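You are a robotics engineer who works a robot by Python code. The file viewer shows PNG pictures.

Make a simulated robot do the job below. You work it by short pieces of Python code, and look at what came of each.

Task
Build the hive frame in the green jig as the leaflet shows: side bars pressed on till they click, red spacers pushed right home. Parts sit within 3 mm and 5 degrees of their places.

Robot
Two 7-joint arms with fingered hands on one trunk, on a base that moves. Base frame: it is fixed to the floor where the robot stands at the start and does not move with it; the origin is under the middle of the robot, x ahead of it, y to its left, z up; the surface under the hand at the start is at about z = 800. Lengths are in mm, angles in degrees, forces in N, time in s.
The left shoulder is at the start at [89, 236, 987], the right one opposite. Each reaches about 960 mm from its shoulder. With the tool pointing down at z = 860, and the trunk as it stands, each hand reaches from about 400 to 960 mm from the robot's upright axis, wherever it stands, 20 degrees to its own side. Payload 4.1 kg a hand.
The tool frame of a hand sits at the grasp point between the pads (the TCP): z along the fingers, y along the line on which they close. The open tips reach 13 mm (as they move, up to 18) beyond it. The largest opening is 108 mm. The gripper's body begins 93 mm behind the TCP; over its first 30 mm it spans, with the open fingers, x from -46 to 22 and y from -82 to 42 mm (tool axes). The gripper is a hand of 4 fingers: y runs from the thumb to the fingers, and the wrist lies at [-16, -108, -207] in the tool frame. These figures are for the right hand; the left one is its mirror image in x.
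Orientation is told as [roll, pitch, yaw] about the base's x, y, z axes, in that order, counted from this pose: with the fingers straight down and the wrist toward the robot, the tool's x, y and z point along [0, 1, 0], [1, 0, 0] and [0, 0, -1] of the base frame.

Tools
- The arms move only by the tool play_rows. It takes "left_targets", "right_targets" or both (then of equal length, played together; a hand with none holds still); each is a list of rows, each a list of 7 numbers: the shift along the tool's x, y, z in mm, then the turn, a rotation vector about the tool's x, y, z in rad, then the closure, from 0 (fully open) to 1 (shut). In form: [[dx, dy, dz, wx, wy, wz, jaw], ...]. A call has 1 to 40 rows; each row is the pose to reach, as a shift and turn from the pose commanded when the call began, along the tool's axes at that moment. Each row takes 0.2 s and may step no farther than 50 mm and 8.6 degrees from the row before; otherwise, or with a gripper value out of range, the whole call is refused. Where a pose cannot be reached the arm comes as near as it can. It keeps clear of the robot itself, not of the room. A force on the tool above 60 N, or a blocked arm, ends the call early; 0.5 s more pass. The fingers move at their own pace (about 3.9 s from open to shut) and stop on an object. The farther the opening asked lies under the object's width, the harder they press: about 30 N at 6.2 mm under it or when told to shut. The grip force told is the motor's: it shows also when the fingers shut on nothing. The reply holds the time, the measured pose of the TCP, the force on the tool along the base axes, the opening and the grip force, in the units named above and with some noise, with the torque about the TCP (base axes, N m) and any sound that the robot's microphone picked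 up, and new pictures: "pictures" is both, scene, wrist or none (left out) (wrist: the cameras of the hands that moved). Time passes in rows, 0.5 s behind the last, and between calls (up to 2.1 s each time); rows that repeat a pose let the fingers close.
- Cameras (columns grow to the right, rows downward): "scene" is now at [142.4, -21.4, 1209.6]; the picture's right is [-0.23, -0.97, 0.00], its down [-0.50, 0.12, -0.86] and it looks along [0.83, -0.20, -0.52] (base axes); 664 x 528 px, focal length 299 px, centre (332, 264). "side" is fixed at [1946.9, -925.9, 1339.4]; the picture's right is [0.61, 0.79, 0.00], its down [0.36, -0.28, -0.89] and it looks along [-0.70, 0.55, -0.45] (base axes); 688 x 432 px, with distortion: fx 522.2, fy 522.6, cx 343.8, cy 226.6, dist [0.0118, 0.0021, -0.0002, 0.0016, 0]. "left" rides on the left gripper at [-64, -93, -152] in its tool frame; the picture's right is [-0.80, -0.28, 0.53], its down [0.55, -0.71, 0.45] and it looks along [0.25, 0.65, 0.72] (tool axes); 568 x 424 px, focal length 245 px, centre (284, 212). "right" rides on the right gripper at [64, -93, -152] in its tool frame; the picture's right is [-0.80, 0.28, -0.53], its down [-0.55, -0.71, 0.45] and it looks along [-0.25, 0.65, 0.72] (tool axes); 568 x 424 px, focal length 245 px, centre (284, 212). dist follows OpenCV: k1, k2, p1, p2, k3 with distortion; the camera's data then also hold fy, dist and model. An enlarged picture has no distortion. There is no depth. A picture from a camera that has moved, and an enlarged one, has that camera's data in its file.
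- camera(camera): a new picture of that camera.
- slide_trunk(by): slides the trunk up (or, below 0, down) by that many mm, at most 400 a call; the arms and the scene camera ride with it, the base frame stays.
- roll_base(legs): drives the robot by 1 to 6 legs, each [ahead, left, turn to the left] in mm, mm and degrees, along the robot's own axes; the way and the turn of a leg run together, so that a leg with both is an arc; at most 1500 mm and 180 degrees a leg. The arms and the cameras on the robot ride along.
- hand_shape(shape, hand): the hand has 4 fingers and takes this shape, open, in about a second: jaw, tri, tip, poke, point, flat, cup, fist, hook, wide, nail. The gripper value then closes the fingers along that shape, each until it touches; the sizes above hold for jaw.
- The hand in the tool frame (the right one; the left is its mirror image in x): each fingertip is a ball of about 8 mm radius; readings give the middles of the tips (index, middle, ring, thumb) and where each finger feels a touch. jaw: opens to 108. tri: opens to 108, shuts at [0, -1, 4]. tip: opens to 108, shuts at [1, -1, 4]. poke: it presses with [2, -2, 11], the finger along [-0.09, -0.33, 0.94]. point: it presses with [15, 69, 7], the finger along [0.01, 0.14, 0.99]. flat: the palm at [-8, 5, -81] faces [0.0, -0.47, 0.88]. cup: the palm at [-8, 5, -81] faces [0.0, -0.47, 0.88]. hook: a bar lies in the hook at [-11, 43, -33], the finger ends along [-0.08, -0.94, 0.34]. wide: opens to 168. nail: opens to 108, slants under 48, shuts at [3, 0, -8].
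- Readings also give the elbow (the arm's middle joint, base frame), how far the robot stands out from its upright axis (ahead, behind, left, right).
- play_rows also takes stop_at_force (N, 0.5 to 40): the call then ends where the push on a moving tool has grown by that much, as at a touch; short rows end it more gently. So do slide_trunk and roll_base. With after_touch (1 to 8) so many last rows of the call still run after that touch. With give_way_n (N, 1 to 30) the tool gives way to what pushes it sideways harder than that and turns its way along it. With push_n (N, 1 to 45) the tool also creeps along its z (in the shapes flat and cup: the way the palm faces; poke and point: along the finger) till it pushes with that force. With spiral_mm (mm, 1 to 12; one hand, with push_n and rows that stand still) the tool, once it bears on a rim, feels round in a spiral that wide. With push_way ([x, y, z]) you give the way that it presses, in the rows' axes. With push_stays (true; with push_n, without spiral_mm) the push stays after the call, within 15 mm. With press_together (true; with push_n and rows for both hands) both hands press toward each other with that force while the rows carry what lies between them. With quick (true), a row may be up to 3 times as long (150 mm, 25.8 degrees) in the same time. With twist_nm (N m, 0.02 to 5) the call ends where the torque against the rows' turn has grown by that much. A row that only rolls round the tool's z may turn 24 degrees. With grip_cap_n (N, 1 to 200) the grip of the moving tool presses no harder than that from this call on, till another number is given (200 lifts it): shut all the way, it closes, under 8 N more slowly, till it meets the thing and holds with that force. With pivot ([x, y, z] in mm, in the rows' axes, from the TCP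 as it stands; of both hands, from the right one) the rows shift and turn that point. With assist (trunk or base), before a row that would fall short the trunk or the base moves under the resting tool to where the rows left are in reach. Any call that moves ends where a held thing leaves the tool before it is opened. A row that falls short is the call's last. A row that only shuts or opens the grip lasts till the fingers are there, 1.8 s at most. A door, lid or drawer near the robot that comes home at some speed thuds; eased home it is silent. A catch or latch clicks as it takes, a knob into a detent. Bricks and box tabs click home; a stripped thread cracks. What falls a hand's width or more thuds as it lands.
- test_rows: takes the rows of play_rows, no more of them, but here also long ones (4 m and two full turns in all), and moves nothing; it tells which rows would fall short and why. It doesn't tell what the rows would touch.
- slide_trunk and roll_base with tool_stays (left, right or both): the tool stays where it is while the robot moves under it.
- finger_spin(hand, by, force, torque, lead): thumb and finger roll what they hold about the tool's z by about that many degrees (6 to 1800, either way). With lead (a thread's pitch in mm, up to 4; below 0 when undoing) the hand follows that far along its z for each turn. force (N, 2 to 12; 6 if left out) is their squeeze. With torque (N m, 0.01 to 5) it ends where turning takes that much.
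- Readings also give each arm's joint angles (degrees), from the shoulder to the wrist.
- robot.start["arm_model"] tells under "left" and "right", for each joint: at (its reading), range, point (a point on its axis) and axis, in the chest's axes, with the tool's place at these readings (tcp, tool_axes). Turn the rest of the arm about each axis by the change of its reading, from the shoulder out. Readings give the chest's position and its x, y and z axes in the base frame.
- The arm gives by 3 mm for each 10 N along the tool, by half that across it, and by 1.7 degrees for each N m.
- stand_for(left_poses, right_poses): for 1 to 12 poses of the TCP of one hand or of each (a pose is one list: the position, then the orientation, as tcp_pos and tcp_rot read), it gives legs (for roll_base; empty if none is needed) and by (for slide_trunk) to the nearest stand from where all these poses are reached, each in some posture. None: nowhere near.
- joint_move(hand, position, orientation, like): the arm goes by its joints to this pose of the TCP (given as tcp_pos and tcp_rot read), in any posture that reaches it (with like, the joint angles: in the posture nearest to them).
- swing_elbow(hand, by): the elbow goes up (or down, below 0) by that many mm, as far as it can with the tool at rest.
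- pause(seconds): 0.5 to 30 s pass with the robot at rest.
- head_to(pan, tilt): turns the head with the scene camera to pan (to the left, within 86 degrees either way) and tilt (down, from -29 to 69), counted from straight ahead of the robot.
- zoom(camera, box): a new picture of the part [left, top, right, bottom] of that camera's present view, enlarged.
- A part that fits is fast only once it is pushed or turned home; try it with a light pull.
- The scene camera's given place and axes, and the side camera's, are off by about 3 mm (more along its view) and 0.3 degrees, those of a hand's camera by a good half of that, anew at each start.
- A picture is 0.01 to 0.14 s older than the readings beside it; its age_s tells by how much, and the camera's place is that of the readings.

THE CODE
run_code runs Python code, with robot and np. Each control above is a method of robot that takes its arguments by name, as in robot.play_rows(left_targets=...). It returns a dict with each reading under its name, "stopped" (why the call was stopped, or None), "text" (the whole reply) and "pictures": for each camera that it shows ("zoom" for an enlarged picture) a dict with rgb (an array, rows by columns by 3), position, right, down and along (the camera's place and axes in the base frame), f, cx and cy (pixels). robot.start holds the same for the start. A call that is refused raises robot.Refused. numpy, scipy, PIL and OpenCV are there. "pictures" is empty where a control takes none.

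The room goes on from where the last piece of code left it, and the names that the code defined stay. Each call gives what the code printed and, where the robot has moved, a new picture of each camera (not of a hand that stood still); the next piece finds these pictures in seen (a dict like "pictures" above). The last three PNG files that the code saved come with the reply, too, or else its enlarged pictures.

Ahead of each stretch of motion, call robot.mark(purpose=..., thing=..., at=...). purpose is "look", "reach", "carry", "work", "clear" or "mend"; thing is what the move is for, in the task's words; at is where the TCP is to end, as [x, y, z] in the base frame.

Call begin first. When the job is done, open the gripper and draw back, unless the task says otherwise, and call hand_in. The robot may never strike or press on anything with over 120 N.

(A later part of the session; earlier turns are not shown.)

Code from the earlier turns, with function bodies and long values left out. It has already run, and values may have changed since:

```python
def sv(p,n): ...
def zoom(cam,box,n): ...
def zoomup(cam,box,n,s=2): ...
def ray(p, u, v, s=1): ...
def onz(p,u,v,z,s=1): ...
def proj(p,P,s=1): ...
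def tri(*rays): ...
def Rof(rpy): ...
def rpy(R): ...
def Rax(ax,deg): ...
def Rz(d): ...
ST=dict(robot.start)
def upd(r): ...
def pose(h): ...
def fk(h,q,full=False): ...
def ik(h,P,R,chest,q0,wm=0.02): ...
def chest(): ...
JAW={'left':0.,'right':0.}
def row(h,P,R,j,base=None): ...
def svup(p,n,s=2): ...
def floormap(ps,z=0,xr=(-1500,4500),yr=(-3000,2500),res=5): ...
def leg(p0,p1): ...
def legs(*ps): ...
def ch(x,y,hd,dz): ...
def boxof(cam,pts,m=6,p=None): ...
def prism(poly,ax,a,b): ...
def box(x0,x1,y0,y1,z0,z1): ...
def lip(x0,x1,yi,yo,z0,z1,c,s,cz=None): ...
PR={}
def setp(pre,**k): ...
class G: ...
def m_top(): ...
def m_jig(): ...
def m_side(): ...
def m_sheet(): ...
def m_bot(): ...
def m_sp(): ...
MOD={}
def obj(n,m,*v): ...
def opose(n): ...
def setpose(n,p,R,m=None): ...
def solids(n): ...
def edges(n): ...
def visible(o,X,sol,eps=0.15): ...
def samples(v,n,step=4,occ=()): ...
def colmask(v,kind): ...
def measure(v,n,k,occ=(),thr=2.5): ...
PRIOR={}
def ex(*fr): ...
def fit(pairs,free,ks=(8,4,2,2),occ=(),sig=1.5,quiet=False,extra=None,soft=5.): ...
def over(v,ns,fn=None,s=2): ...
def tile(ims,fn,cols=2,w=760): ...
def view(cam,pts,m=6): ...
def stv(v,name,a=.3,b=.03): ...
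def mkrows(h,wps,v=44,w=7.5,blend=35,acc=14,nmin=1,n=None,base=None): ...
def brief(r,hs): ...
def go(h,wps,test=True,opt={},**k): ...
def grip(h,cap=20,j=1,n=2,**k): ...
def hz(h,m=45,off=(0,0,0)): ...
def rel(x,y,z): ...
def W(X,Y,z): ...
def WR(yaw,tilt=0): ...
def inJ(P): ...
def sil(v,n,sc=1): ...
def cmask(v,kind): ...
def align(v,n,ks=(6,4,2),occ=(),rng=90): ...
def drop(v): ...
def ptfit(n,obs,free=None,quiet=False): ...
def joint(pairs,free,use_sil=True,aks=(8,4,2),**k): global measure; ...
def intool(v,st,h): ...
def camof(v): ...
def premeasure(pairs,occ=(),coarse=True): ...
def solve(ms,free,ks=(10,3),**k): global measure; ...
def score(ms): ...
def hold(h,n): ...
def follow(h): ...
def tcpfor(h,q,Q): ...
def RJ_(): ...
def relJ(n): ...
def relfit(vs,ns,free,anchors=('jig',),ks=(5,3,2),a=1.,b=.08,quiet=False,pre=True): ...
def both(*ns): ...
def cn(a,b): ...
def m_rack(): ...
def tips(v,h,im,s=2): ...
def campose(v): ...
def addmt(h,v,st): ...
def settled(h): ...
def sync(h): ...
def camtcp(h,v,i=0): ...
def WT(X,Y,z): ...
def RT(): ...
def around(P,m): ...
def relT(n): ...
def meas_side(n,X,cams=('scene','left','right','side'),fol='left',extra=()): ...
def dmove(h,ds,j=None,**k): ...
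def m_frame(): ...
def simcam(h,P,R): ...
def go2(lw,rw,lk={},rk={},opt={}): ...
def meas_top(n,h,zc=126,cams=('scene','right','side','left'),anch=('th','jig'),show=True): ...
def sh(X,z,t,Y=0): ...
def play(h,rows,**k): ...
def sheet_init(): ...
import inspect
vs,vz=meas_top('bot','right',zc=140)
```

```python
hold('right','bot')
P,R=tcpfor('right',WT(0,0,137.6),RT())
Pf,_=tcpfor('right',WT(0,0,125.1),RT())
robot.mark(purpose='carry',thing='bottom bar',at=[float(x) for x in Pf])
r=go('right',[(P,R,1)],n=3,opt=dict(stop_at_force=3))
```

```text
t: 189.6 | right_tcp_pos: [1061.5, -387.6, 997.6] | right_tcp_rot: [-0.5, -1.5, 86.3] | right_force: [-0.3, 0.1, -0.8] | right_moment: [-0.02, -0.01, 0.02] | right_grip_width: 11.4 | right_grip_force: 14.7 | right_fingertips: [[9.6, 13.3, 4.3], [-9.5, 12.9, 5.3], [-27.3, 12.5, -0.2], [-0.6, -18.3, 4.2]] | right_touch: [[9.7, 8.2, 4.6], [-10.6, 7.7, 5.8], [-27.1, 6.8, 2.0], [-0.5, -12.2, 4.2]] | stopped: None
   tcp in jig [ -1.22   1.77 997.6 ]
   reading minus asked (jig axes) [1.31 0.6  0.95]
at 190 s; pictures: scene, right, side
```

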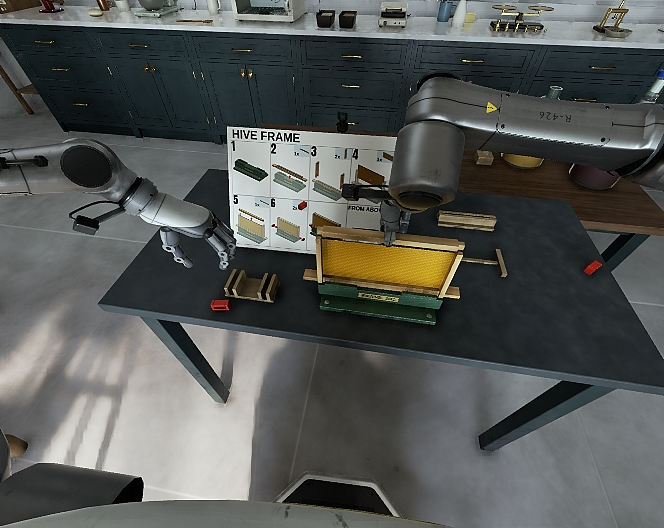

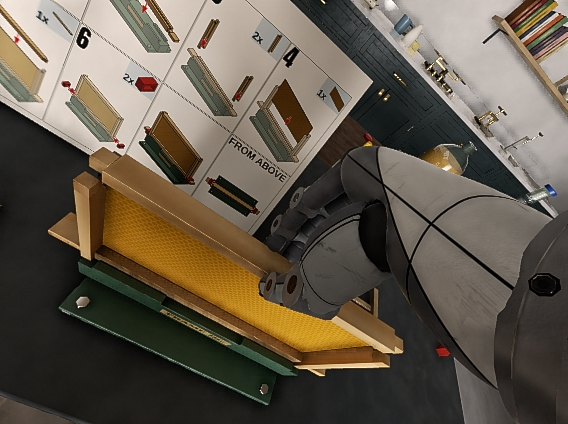

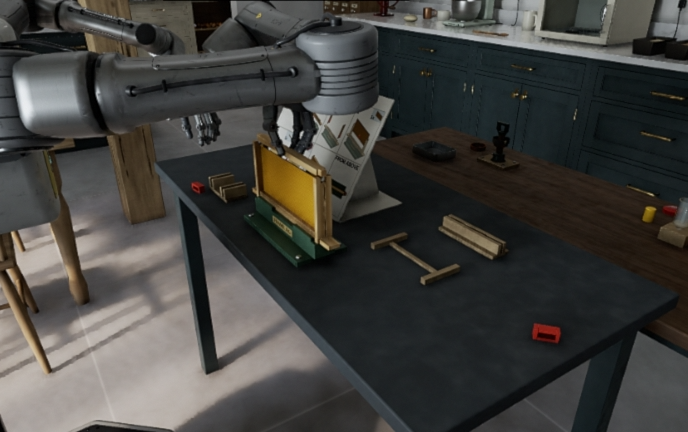

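```python
vs,vz=meas_top('bot','right',zc=136)
```

```text
pred [  1.34   0.62 138.55   0.13  -0.13  -0.16]
meas [  0.74   0.23 137.86   0.03   0.09  -0.07]
at 190 s; pictures: z1.png, z2.png
```

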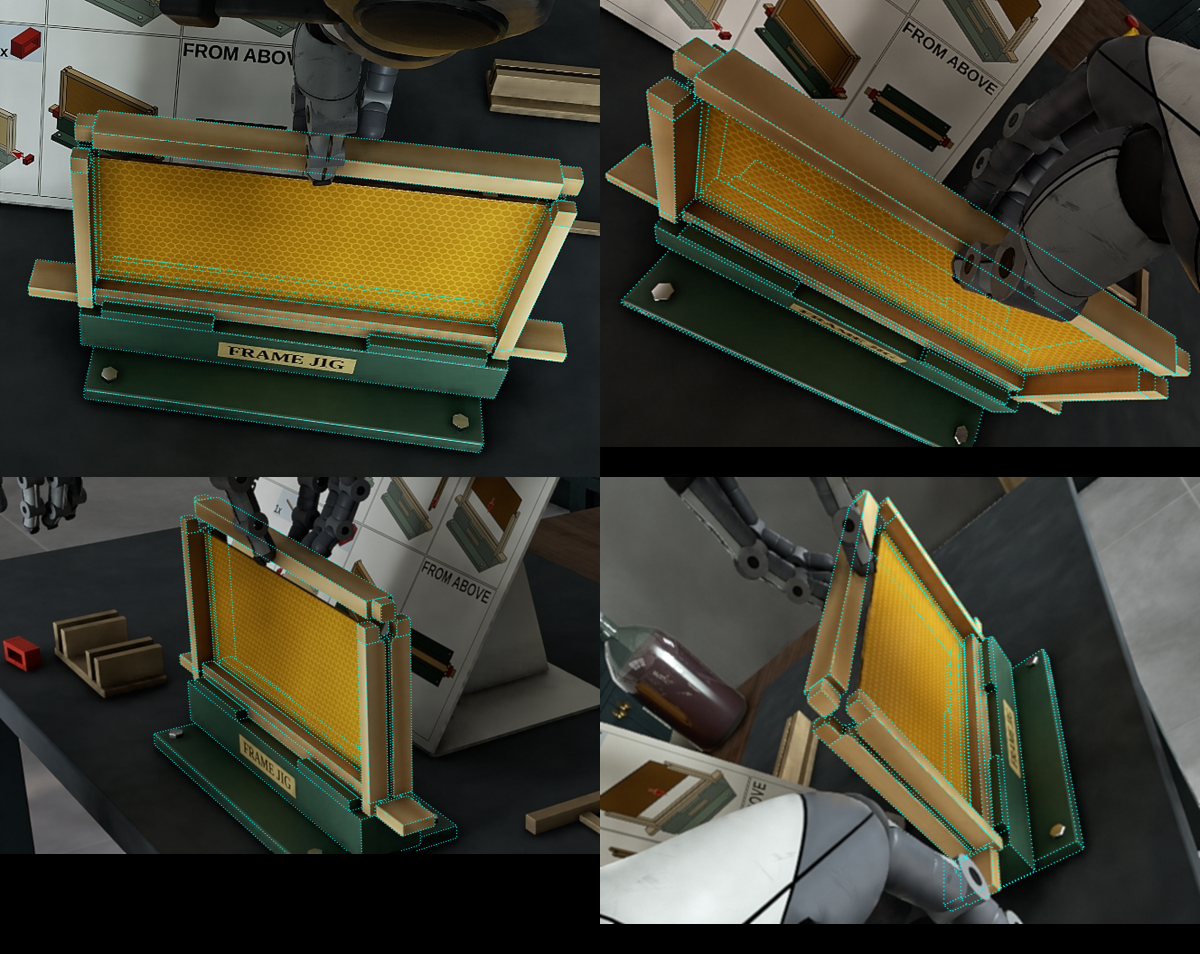

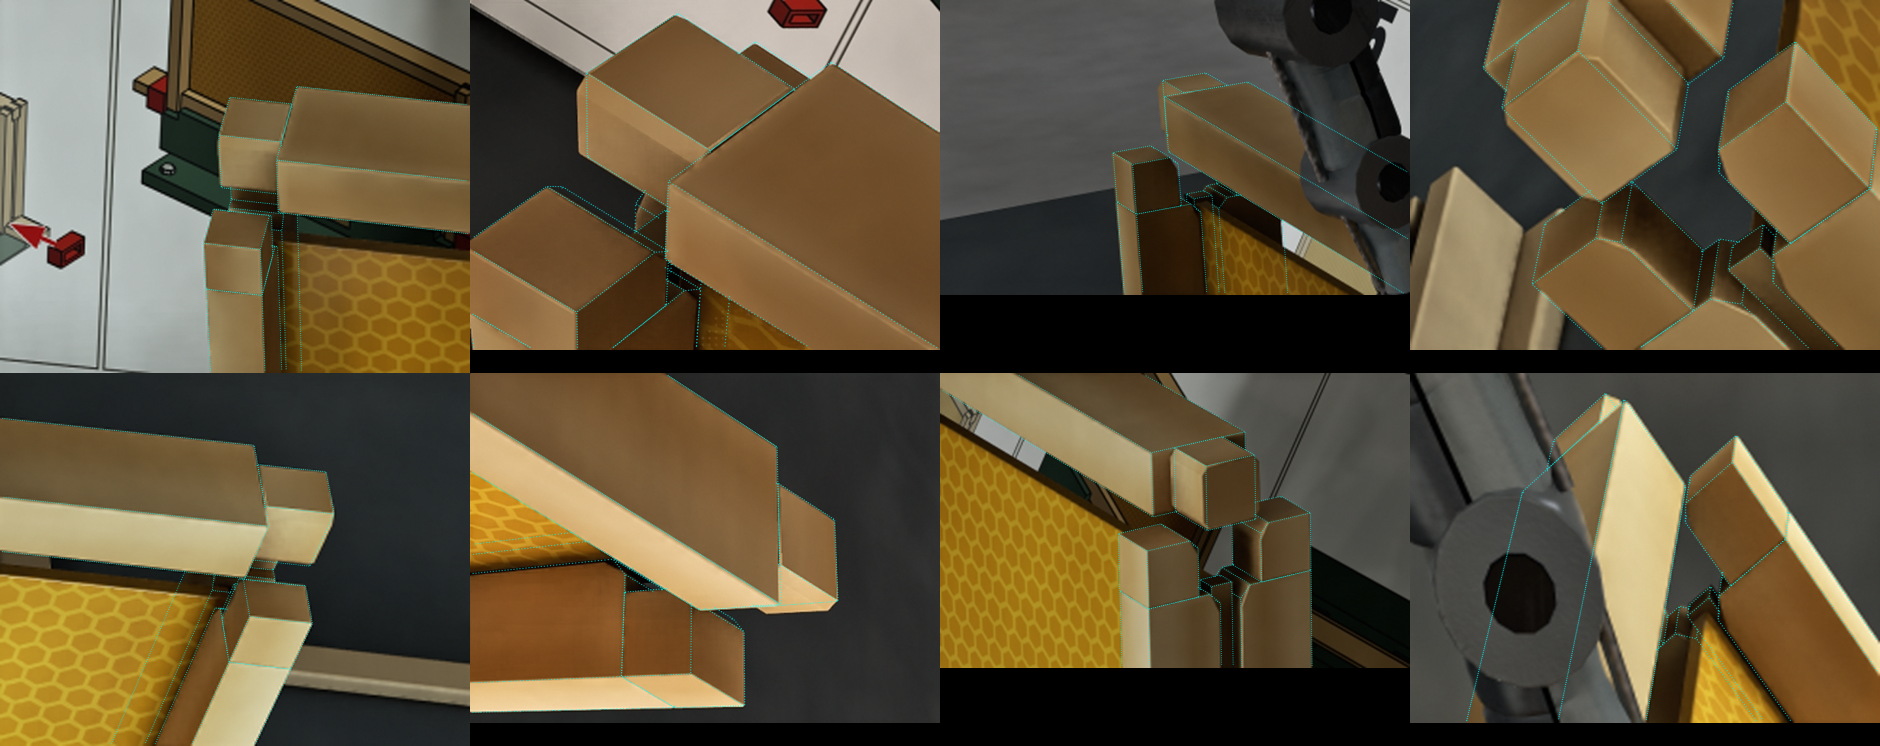

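```python
hold('right','bot')
r=dmove('right',[(-.7,-.2,-.5),(-.7,-.2,-1.8),(-.7,-.2,-3.5),(-.7,-.2,-6),(-.7,-.2,-8.5),(-.7,-.2,-11),(-.7,-.2,-12.8),(-.7,-.2,-14)],stop_at_force=4)
print(r['text'][-600:])
```

```text
t: 191.7 | right_tcp_pos: [1059.7, -388.2, 985.3] | right_tcp_rot: [-0.5, -1.5, 86.3] | right_force: [0.2, 0.0, -0.5] | right_moment: [0.01, -0.02, 0.01] | right_grip_width: 11.4 | right_grip_force: 15.2 | right_fingertips: [[9.6, 13.3, 4.3], [-8.4, 12.6, 4.5], [-27.3, 12.5, -0.2], [-0.6, -18.3, 4.2]] | right_touch: [[9.0, 8.3, 3.6], [-9.2, 7.2, 3.3], [-26.4, 7.4, 1.7], [-0.6, -12.3, 3.8]] | stopped: None
   tcp in jig [ -2.97   1.01 985.3 ]
   reading minus asked (jig axes) [-1.04 -0.55  1.7 ]
12.6, 4.5], [-27.3, 12.5, -0.2], [-0.6, -18.3, 4.2]]
right_touch: [[9.0, 8.3, 3.6], [-9.2, 7.2, 3.3], [-26.4, 7.4, 1.7], [-0.6, -12.3, 3.8]]
right_joint angles: [83.5, 45.9, -67.8, 115.0, -124.4, 91.0, -93.3]
right_elbow: [1402.7, -520.9, 1213.9]
right joints allow a turn about the tool's z of: [290.0, -60.0]
trunk travel left (down, up): [-683.0, 257.0]
robot x, y, heading: [995.6, -948.3, 88.6]
stands out: [618.0, 289.0, 675.0, 455.0]
chest position: [996.5, -944.1, 1175.9]
chest axes: [[0.0279, 0.9996, -0.0039], [-0.9996, 0.0279, -0.0012], [-0.0011, 0.0039, 1.0]]
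head pan, tilt: [6.0, 47.9]
at 192 s; pictures: scene, right, side
```

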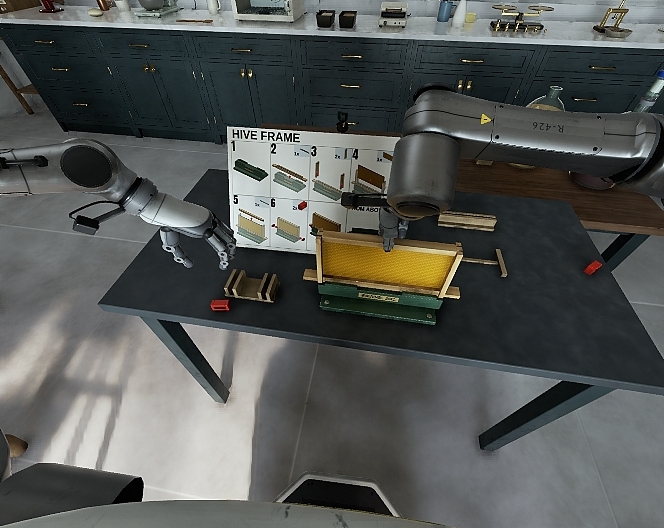

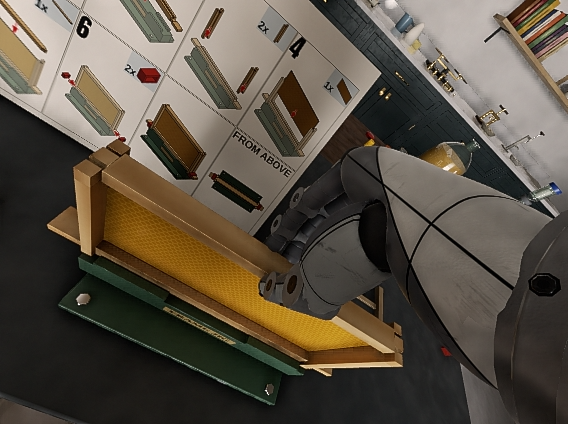

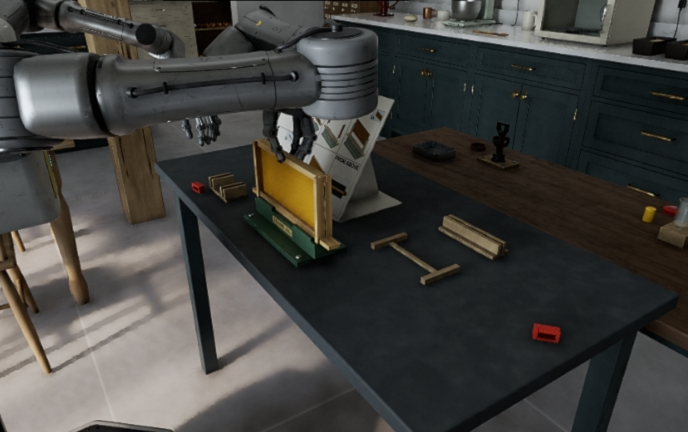

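```python
vs,vz=meas_top('bot','right',zc=130)
```

```text
pred [ -1.    -0.52 125.56   0.03   0.09  -0.07]
meas [  0.14  -0.32 125.24  -0.04   0.09  -0.06]
at 192 s; pictures: z1.png, z2.png
```

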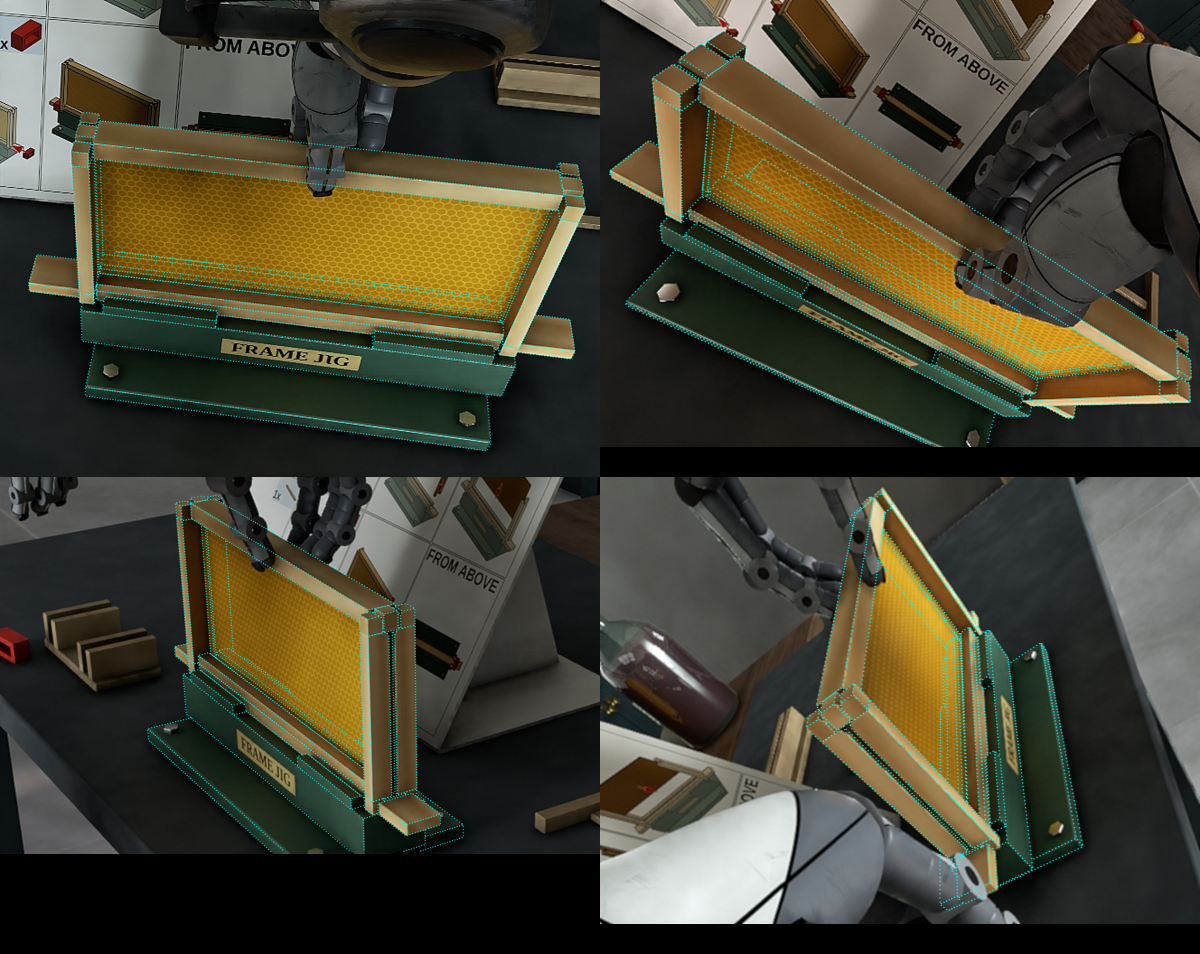

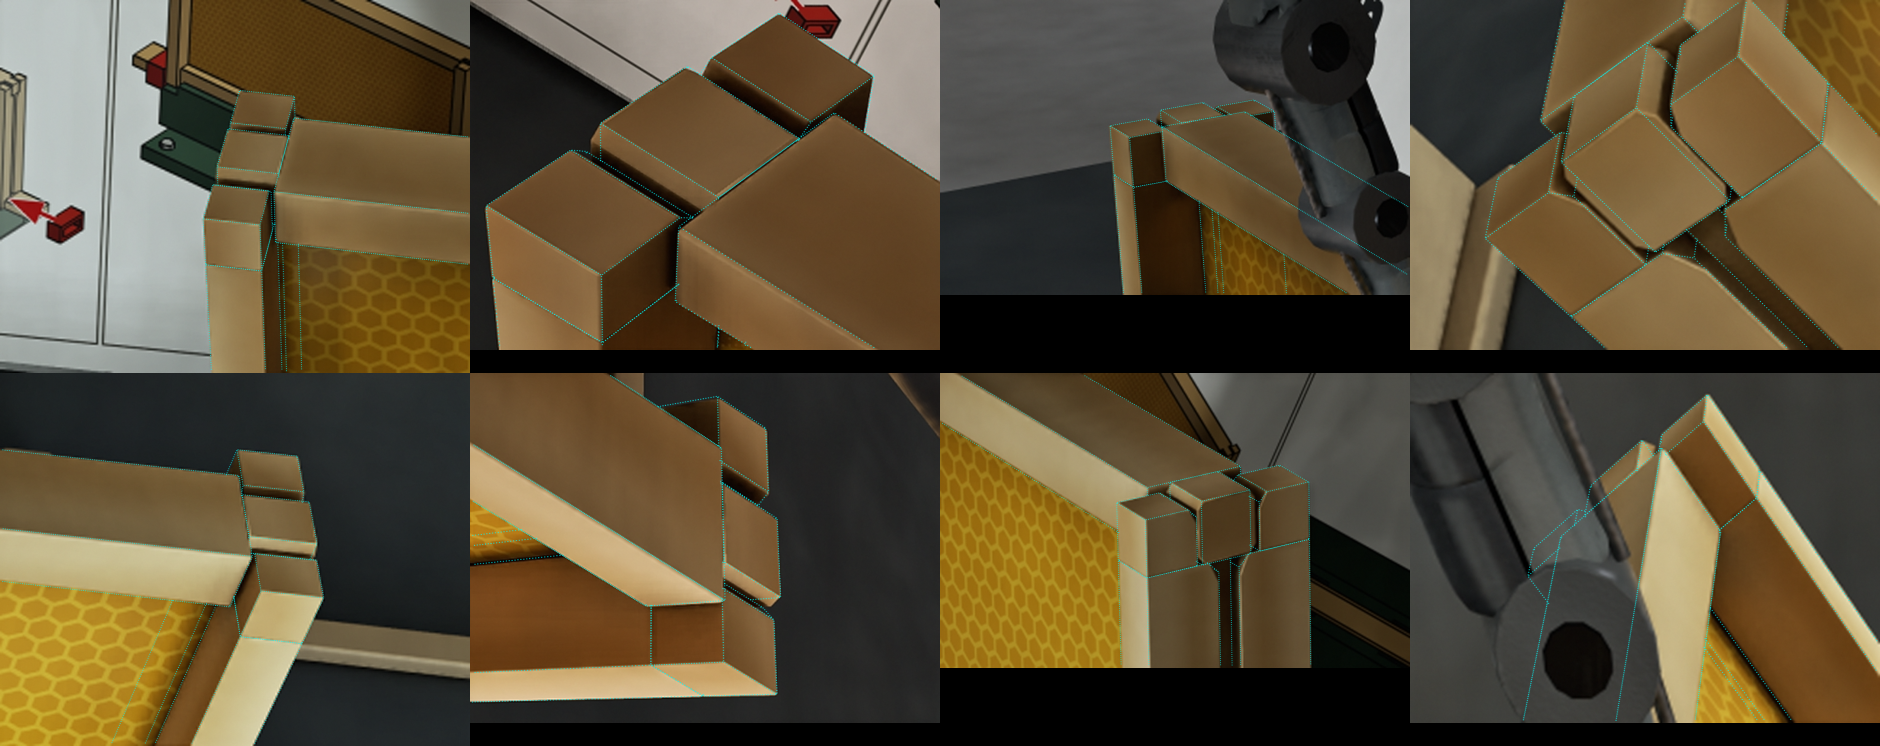

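```python
robot.mark(purpose='work',thing='bottom bar',at=[float(x) for x in pose('right')[0]])
r=play('right',[[0,0,0,0,0,0,1]]*5,push_n=10,push_stays=True)
print(r['text'][:900])
```

```text
t: 193.2 | right_tcp_pos: [1061.9, -386.7, 984.0] | right_tcp_rot: [-0.4, -1.5, 86.3] | right_force: [1.6, -0.4, 9.3] | right_mean force: [0.59, 0.01, 8.16] | right_still pressing with: 10 | right_moment: [-0.03, -0.03, 0.05] | right_grip_width: 12.0 | right_grip_force: 14.7 | right_fingertips: [[9.2, 13.4, 4.6], [-9.1, 13.0, 4.2], [-27.3, 12.5, -0.2], [-1.1, -17.8, 3.0]] | right_touch: [[8.8, 8.6, 4.2], [-8.9, 6.6, 4.6], [-26.9, 7.4, 1.1], [-1.2, -12.8, 4.4]] | stopped: None
   tcp in jig [ -0.9   2.7 984. ]
   reading minus asked (jig axes) [ 2.06  1.68 -1.3 ]
t: 193.2
left_tcp_pos: [705.3, -441.7, 943.6]
left_tcp_rot: [-0.2, -0.3, 10.0]
left_force: [-0.1, 0.4, 0.9]
left_mean force: [-0.15, 0.13, 0.29]
left_moment: [-0.02, 0.0, 0.01]
left_grip_width: 53.4
left_grip_force: 0.1
left_shape: jaw
left_fingertips: [[-8.4, 34.0, 4.5], [10.6, 35.0, 4.1], [28.2, 34.8, -0.2], [2.7, -34.2, 3.3]]
left_joint angles: [62.4, 91.1, -67.0, 125.6, 116.9, -47.1, -40.9]
left_elbow: [406.3, -717.2, 1247.2]
right_tcp_pos: [1061.9, -386.7, 984.0]
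right_tcp_rot: [-0.4, -1.5, 86.3]
right_force: [1.6, -0.4, 9.3]
right_mean force: [0.59, 0.01, 8.16]
right_still pressing with: 10
right_moment: [-0.03, -0.03, 0.05]
right_grip_width: 12.0
right_grip_force: 14.7
right_shape: jaw
right_fingertips: [[9.2, 13.4, 4.6], [-9.1, 13.0, 4.2], [-27.3, 12.5, -0.2], [-1.1, -17.8, 3.0]]
right_touch: [[8.8, 8.6, 4.2], [-8.9, 6.6, 4.6], [-26.9, 7.4, 1.1], [-1.2, -12.8, 4.4]]
right_joint a
at 193 s; pictures: scene, side
```

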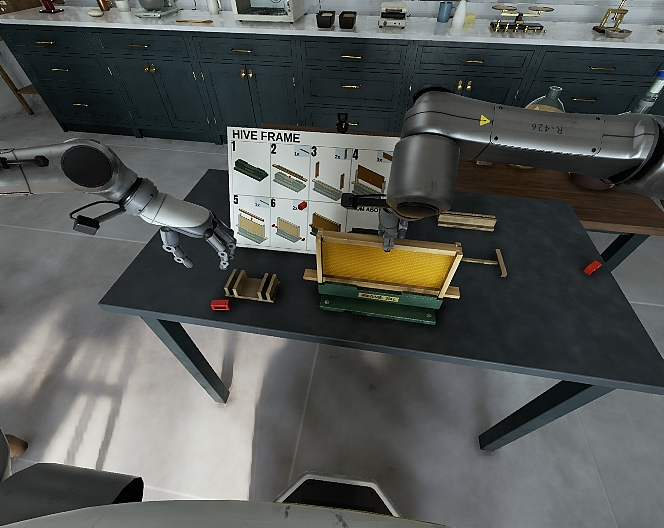

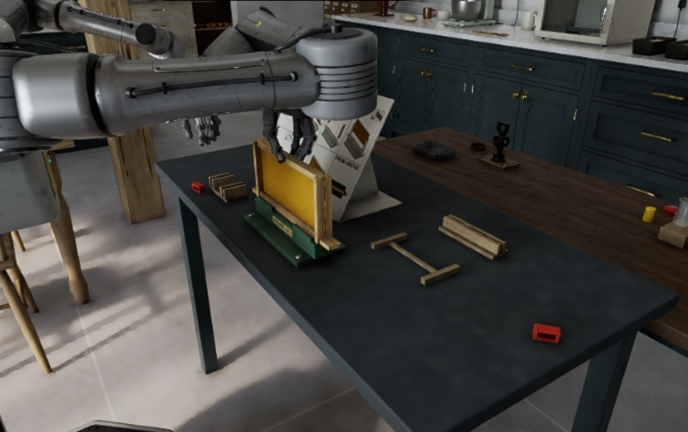

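```python
vs=[view(c,both('bot','th','jig')) for c in ('scene','right','side','left')]
relfit(vs,['th','bot'],ex('th','bot'),anchors=('jig',),a=1.5,ks=(5,3,2))
print(relT('bot'))
tile([over(v,('bot','th','jig')) for v in vs],'z1.png',w=600)
vp=[view(c,around(opose('p1')[0],40),m=0) for c in ('scene','side','left')]
tile([over(v,('p1','rack')) for v in vp if v],'z2.png',w=600,cols=3)
print(relJ('p1'),relJ('rack'))
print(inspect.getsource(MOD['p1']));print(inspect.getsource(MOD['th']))
print({k:round(v,2) for k,v in PR.items() if k.split('.')[0] in ('P','T','S','J')})
```

```text
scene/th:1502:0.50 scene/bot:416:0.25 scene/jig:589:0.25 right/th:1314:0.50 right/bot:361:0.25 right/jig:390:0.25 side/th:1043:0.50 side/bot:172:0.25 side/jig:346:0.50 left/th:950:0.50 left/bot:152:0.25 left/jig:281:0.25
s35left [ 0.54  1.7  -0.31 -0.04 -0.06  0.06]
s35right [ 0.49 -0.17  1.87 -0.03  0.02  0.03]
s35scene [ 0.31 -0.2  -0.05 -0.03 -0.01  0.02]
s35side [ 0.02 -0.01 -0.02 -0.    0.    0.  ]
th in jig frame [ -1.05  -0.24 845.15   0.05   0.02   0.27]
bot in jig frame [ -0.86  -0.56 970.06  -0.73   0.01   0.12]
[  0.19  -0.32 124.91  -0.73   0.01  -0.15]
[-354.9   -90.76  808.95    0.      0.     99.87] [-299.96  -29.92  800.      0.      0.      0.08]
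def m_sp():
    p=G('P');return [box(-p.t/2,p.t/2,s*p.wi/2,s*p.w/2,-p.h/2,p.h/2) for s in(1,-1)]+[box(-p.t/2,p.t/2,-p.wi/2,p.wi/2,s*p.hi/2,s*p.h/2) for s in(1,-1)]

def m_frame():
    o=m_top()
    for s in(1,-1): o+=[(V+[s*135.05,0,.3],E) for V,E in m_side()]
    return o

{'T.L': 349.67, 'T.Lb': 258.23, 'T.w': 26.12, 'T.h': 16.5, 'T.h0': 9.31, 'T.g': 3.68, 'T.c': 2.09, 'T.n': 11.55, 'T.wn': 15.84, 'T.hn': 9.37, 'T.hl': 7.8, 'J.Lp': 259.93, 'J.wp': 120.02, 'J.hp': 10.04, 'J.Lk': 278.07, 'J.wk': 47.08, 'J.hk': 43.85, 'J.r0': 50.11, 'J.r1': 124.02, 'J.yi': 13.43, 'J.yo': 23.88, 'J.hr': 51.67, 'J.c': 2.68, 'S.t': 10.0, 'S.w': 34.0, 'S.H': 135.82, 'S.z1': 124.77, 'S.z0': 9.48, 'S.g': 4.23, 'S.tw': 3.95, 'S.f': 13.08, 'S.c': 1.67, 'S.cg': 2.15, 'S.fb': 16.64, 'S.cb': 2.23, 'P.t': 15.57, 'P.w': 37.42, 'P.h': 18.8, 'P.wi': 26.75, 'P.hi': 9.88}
at 193 s; pictures: z1.png, z2.png
```

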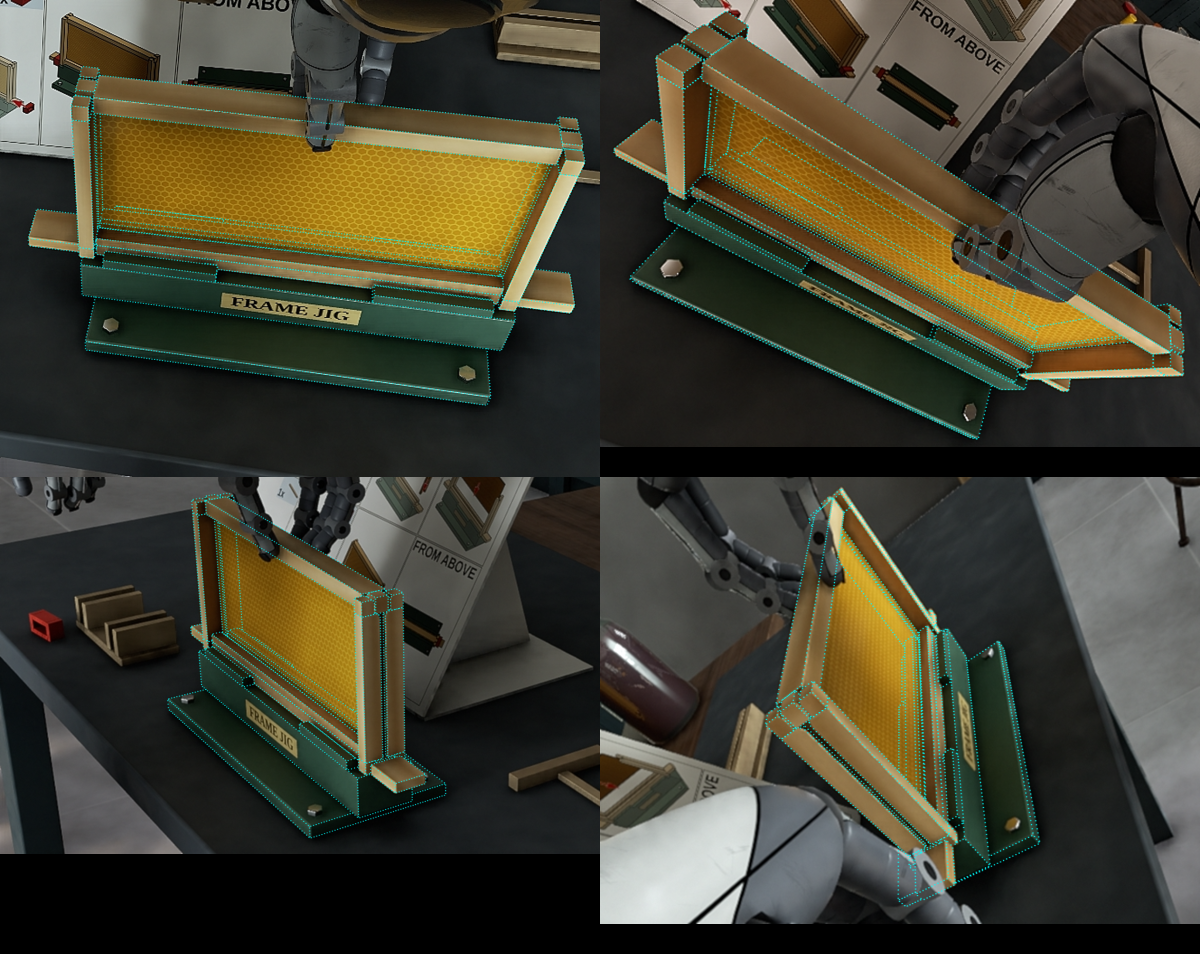

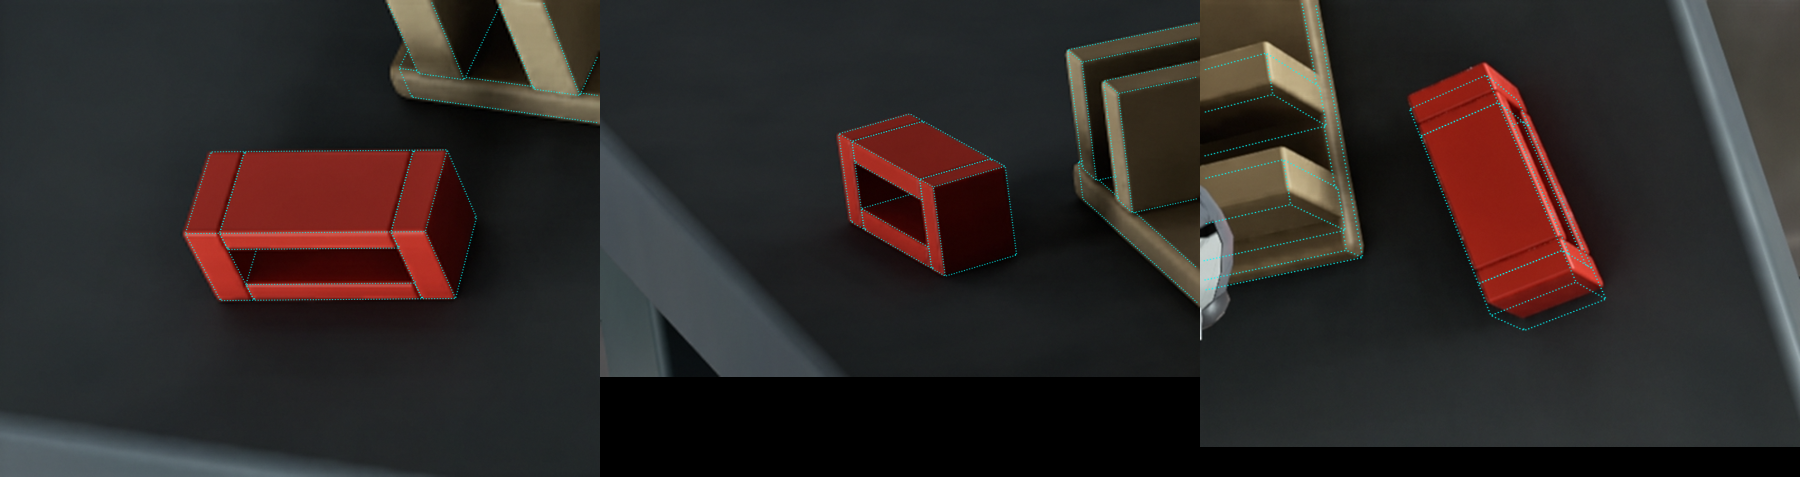

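```python
robot.mark(purpose='reach',thing='left red spacer',at=[float(x) for x in opose('p1')[0]+[0,0,6]])
r=robot.hand_shape(shape='tip',hand='left');upd(r);JAW['left']=0
print(r['text'][:1100])
v=view('scene',hz('left',100,(0,0,-50)));v2=view('side',hz('left',100,(0,0,-50)))
tile([v['rgb'],v2['rgb']],'z1.png',w=700)
```

```text
t: 194.1
left_tcp_pos: [705.3, -441.7, 943.7]
left_tcp_rot: [-0.1, -0.3, 10.0]
left_force: [0.1, -0.6, -0.3]
left_moment: [0.0, -0.02, 0.01]
left_grip_width: 103.2
left_grip_force: 0.0
left_shape: tip
left_fingertips: [[0.0, 57.0, 4.3], [9.8, -3.4, -49.3], [27.3, -8.6, -57.7], [7.1, -60.9, 2.2]]
left_joint angles: [62.4, 91.1, -67.0, 125.7, 116.9, -47.1, -40.9]
left_elbow: [406.3, -717.2, 1247.2]
right_tcp_pos: [1061.9, -386.7, 984.0]
right_tcp_rot: [-0.4, -1.5, 86.3]
right_force: [0.5, 0.0, 9.2]
right_still pressing with: 10
right_moment: [-0.01, -0.04, 0.07]
right_grip_width: 12.5
right_grip_force: 15.0
right_shape: jaw
right_fingertips: [[9.0, 12.0, 4.4], [-9.1, 13.0, 4.2], [-27.3, 12.5, -0.2], [-1.1, -17.8, 3.0]]
right_touch: [[9.4, 8.1, 3.5], [-8.6, 6.6, 4.4], [-26.9, 6.7, 1.3], [-1.5, -13.1, 3.1]]
right_joint angles: [83.4, 45.8, -68.0, 114.8, -124.7, 90.8, -93.4]
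right_elbow: [1402.5, -522.8, 1215.1]
trunk travel left (down, up): [-683.0, 257.0]
robot x, y, heading: [995.6, -948.2, 88.6]
stands out: [618.0, 289.0, 675.0, 455.0]
chest position: [994.2, -946.7, 1175.9]
chest axe
at 194 s; pictures: scene, left, side, z1.png
```

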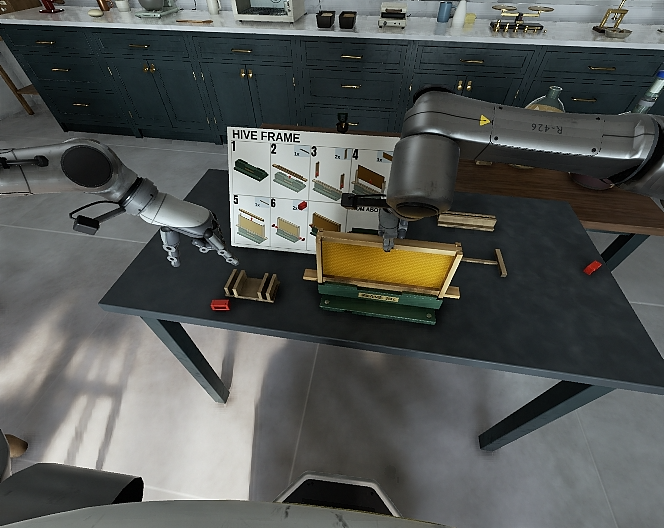

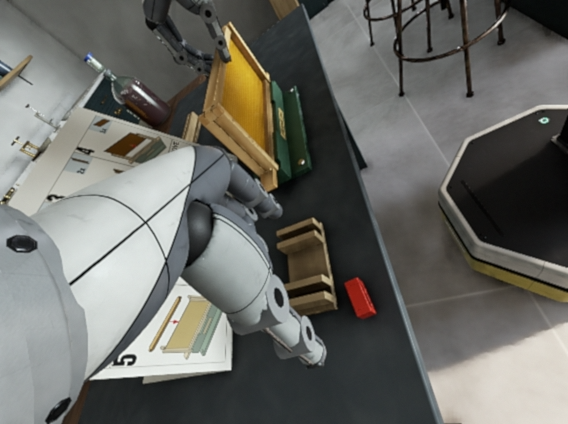

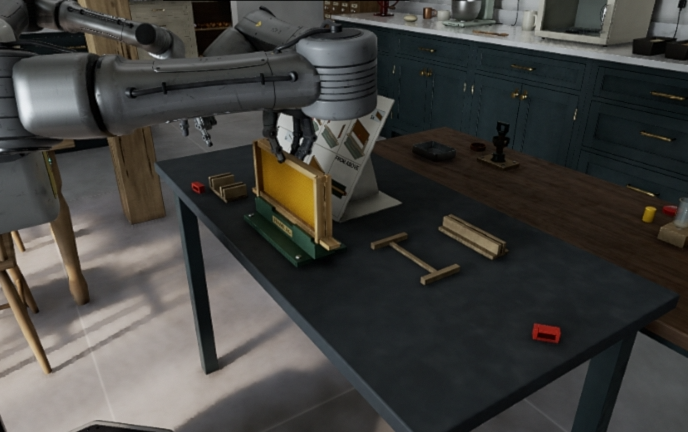

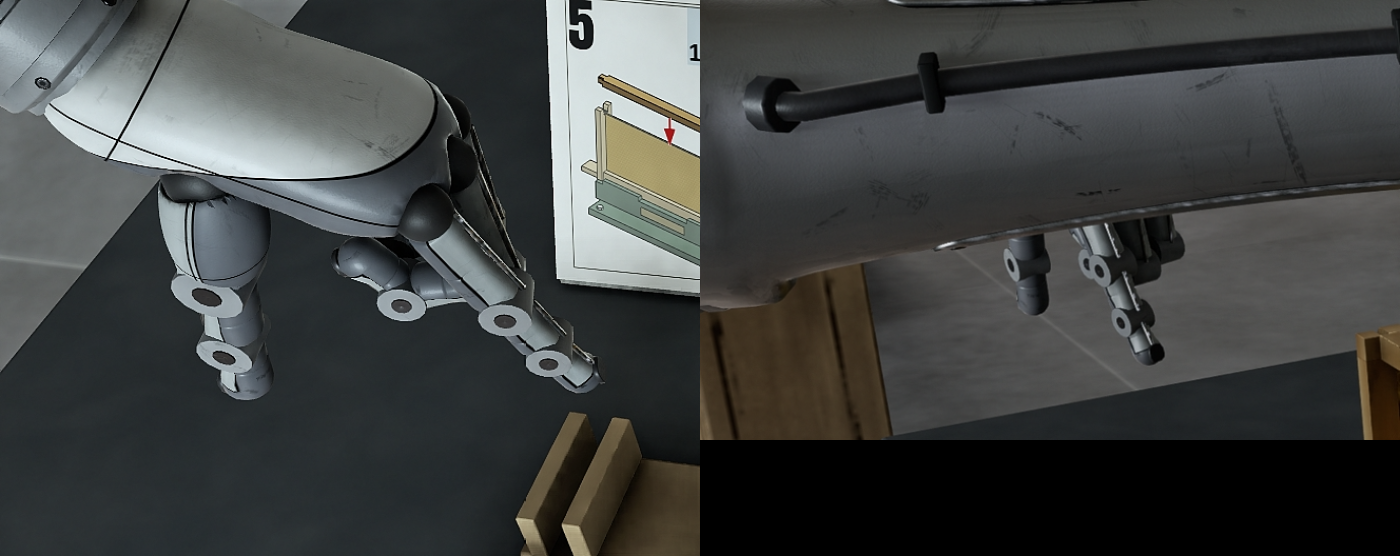

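```python
LEAN=17
def spR(h,yaw): return RJ_()@Rz(yaw)@RJ_().T@WR(0,-LEAN if h=='left' else LEAN)
Rg=spR('left',relJ('p1')[5]-180)
print('tool z in jig',RJ_().T@Rg[:,2],' at insertion',RJ_().T@spR('left',0)[:,2])
cen=np.array([1.,-1.5,4.])
Pg=opose('p1')[0]+[0,0,2.5]-Rg@cen
Ri=spR('left',0)
t=robot.test_rows(left_targets=[row('left',Pg+[0,0,25],Rg,.5),row('left',Pg,Rg,.5),row('left',Pg+[0,0,60],Rg,.5),row('left',WT(-192,0,10),Ri,.5),row('left',WT(-148,0,10),Ri,.5)])
print(t['text'])
if 'would fall short' not in t['text']:
    r=go('left',[(Pg+[0,0,50],Rg,.45),(Pg+[0,0,22],Rg,.5)],n=8)
```

```text
tool z in jig [ 0.05 -0.29 -0.96]  at insertion [ 0.29 -0.   -0.96]
every row is in reach
left fingertips at the last pose, as now bent (base frame): [[922.0, -320.0, 852.0], [891.0, -379.0, 900.0], [872.0, -381.0, 902.0], [904.0, -437.0, 852.0]]
t: 196.4 | left_tcp_pos: [704.5, -447.5, 837.4] | left_tcp_rot: [-16.9, -0.2, 5.1] | left_force: [0.1, -0.4, 0.6] | left_moment: [0.0, 0.0, 0.01] | left_grip_width: 51.8 | left_grip_force: 1.3 | left_fingertips: [[0.0, 32.6, 3.8], [9.9, -4.6, -50.8], [27.3, -6.6, -59.9], [3.4, -34.1, 3.2]] | stopped: None
   tcp in jig [-351.74  -88.65  837.4 ]
   reading minus asked (jig axes) [ 1.71  1.65 -0.17]
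at 196 s; pictures: scene, left, side
```

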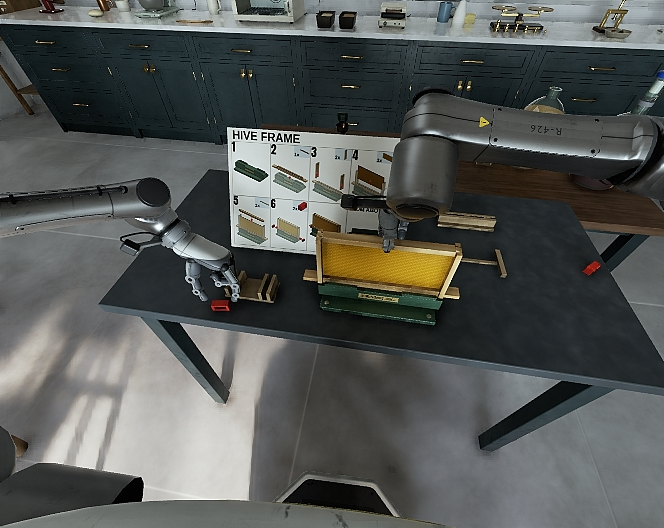

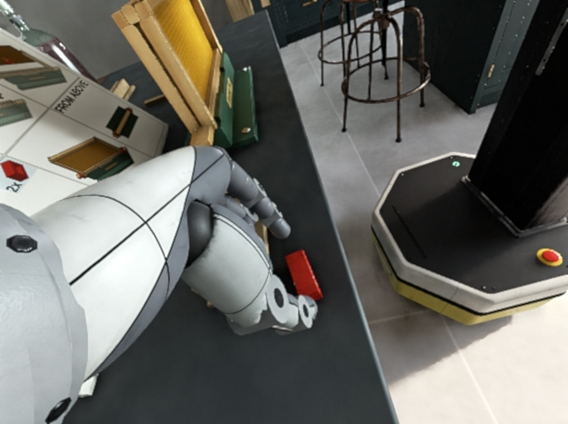

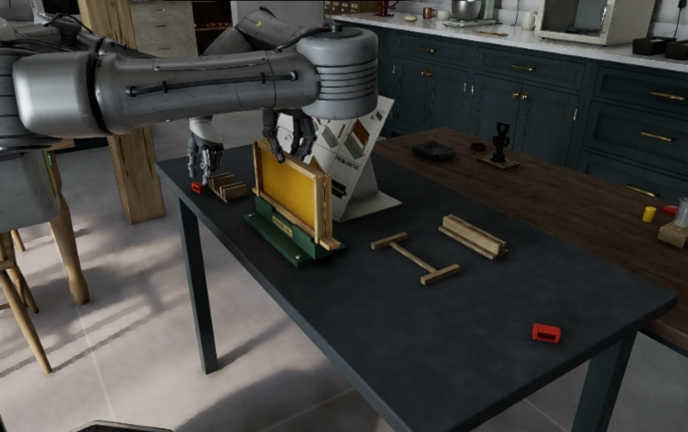

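```python
def sp_views(h,n,m=55,cams=('scene','side')):
    P=(opose(n)[0]+pose(h)[0])/2
    return [v for v in [view(c,around(P,m),m=0) for c in cams+(h,)] if v]
vp=sp_views('left','p1',70)
tile([tips(v,'left',over(v,('p1','rack'))) for v in vp],'z1.png',w=640,cols=3)
p,R=pose('left');q,Q=opose('p1')
for t in ST['left_fingertips']: print(t,'in spacer frame',Q.T@(p+R@np.array(t)-q))
```

```text
[0.0, 32.6, 3.8] in spacer frame [  0.54 -36.09  24.92]
[9.9, -4.6, -50.8] in spacer frame [25.77  1.36 74.16]
[27.3, -6.6, -59.9] in spacer frame [45.06  3.43 77.8 ]
[3.4, -34.1, 3.2] in spacer frame [ 3.76 30.62 24.28]
at 196 s; pictures: z1.png
```

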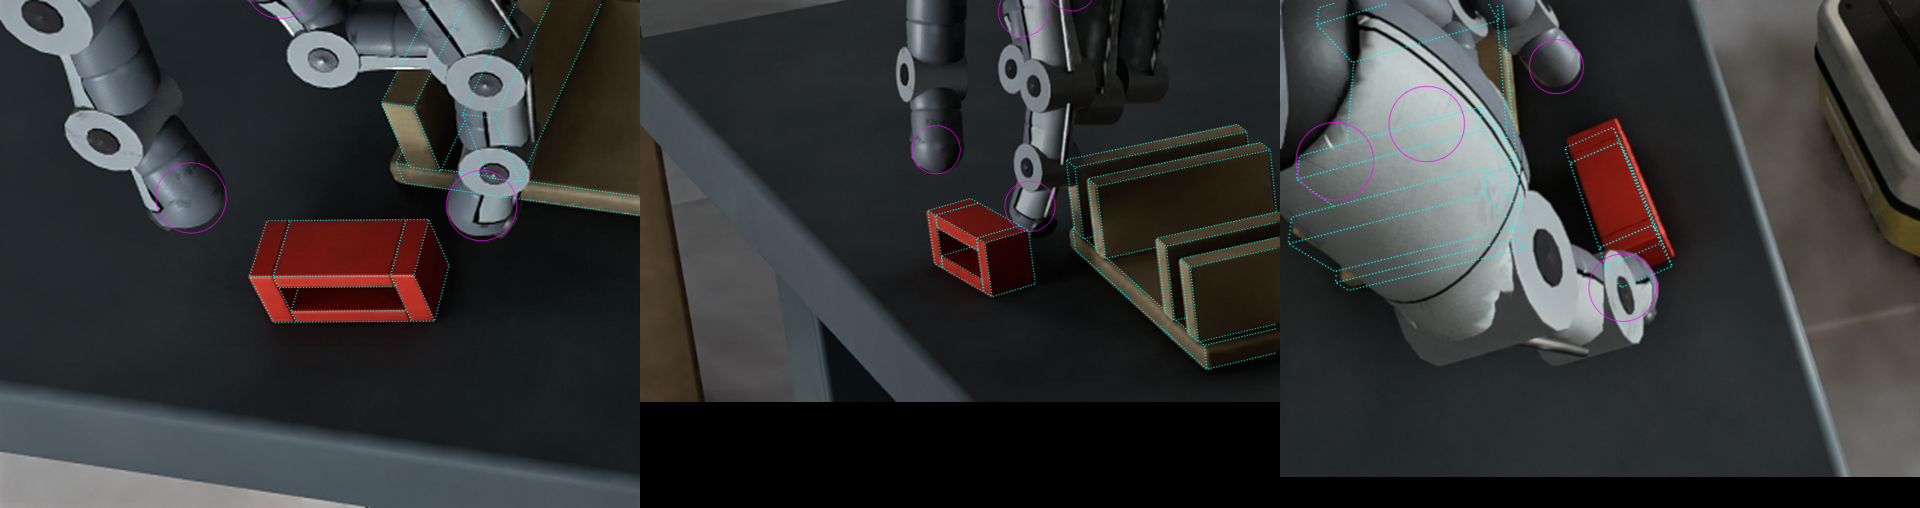

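```python
p,R=pose('left');q,Q=opose('p1')
R2=Rz(2.5)@R
P2=p+Q@np.array([-1.7,2.0,-22.3])
r=go('left',[(P2,R2,.53)],n=4,opt=dict(stop_at_force=3))
p,R=pose('left')
for t in ST['left_fingertips'][::3]: print(t,'in spacer frame',Q.T@(p+R@np.array(t)-q))
```

```text
t: 198.7 | left_tcp_pos: [702.3, -451.6, 816.7] | left_tcp_rot: [-17.0, 0.0, 7.2] | left_force: [-0.8, -0.3, 0.4] | left_moment: [0.0, -0.01, 0.01] | left_grip_width: 52.3 | left_grip_force: 0.1 | left_fingertips: [[0.1, 34.5, 4.3], [9.9, -4.6, -50.8], [27.4, -8.0, -59.7], [3.4, -34.1, 3.2]] | stopped: None
   tcp in jig [-353.58  -92.92  816.7 ]
   reading minus asked (jig axes) [-0.16 -2.26  1.6 ]
[0.1, 34.5, 4.3] in spacer frame [ -2.15 -35.45   3.6 ]
[3.4, -34.1, 3.2] in spacer frame [-1.39 33.24  3.69]
at 199 s; pictures: scene, left, side
```

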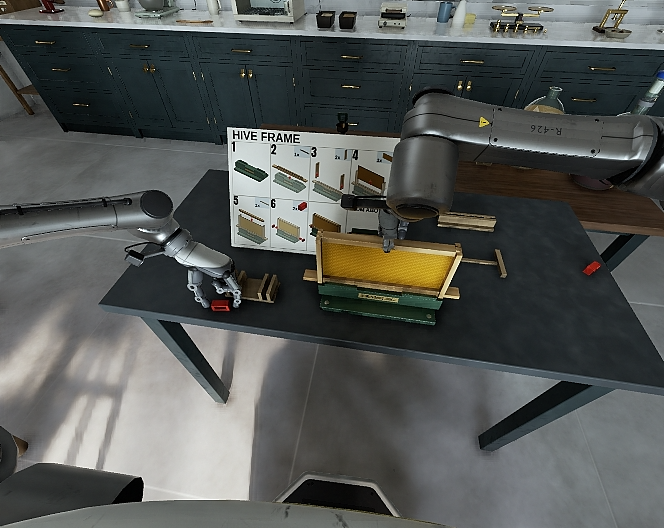

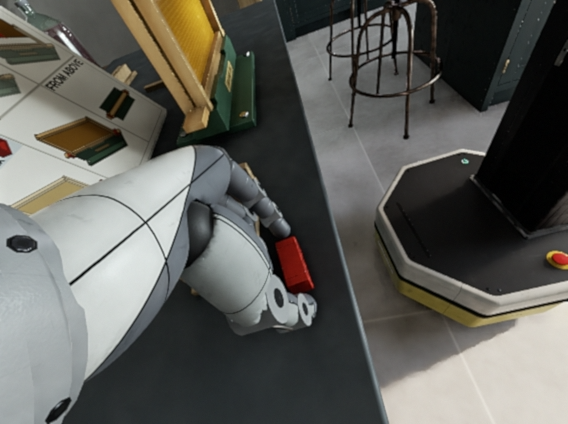

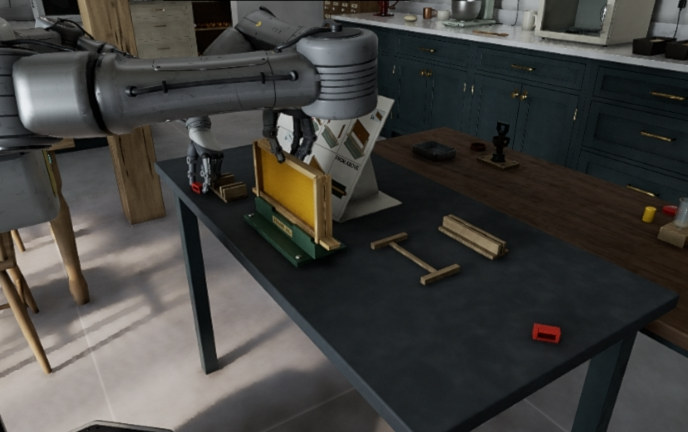

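```python
vp=sp_views('left','p1',50)
tile([tips(v,'left',over(v,('p1','rack'))) for v in vp],'z1.png',w=640,cols=3)
```

```text
at 199 s; pictures: z1.png
```

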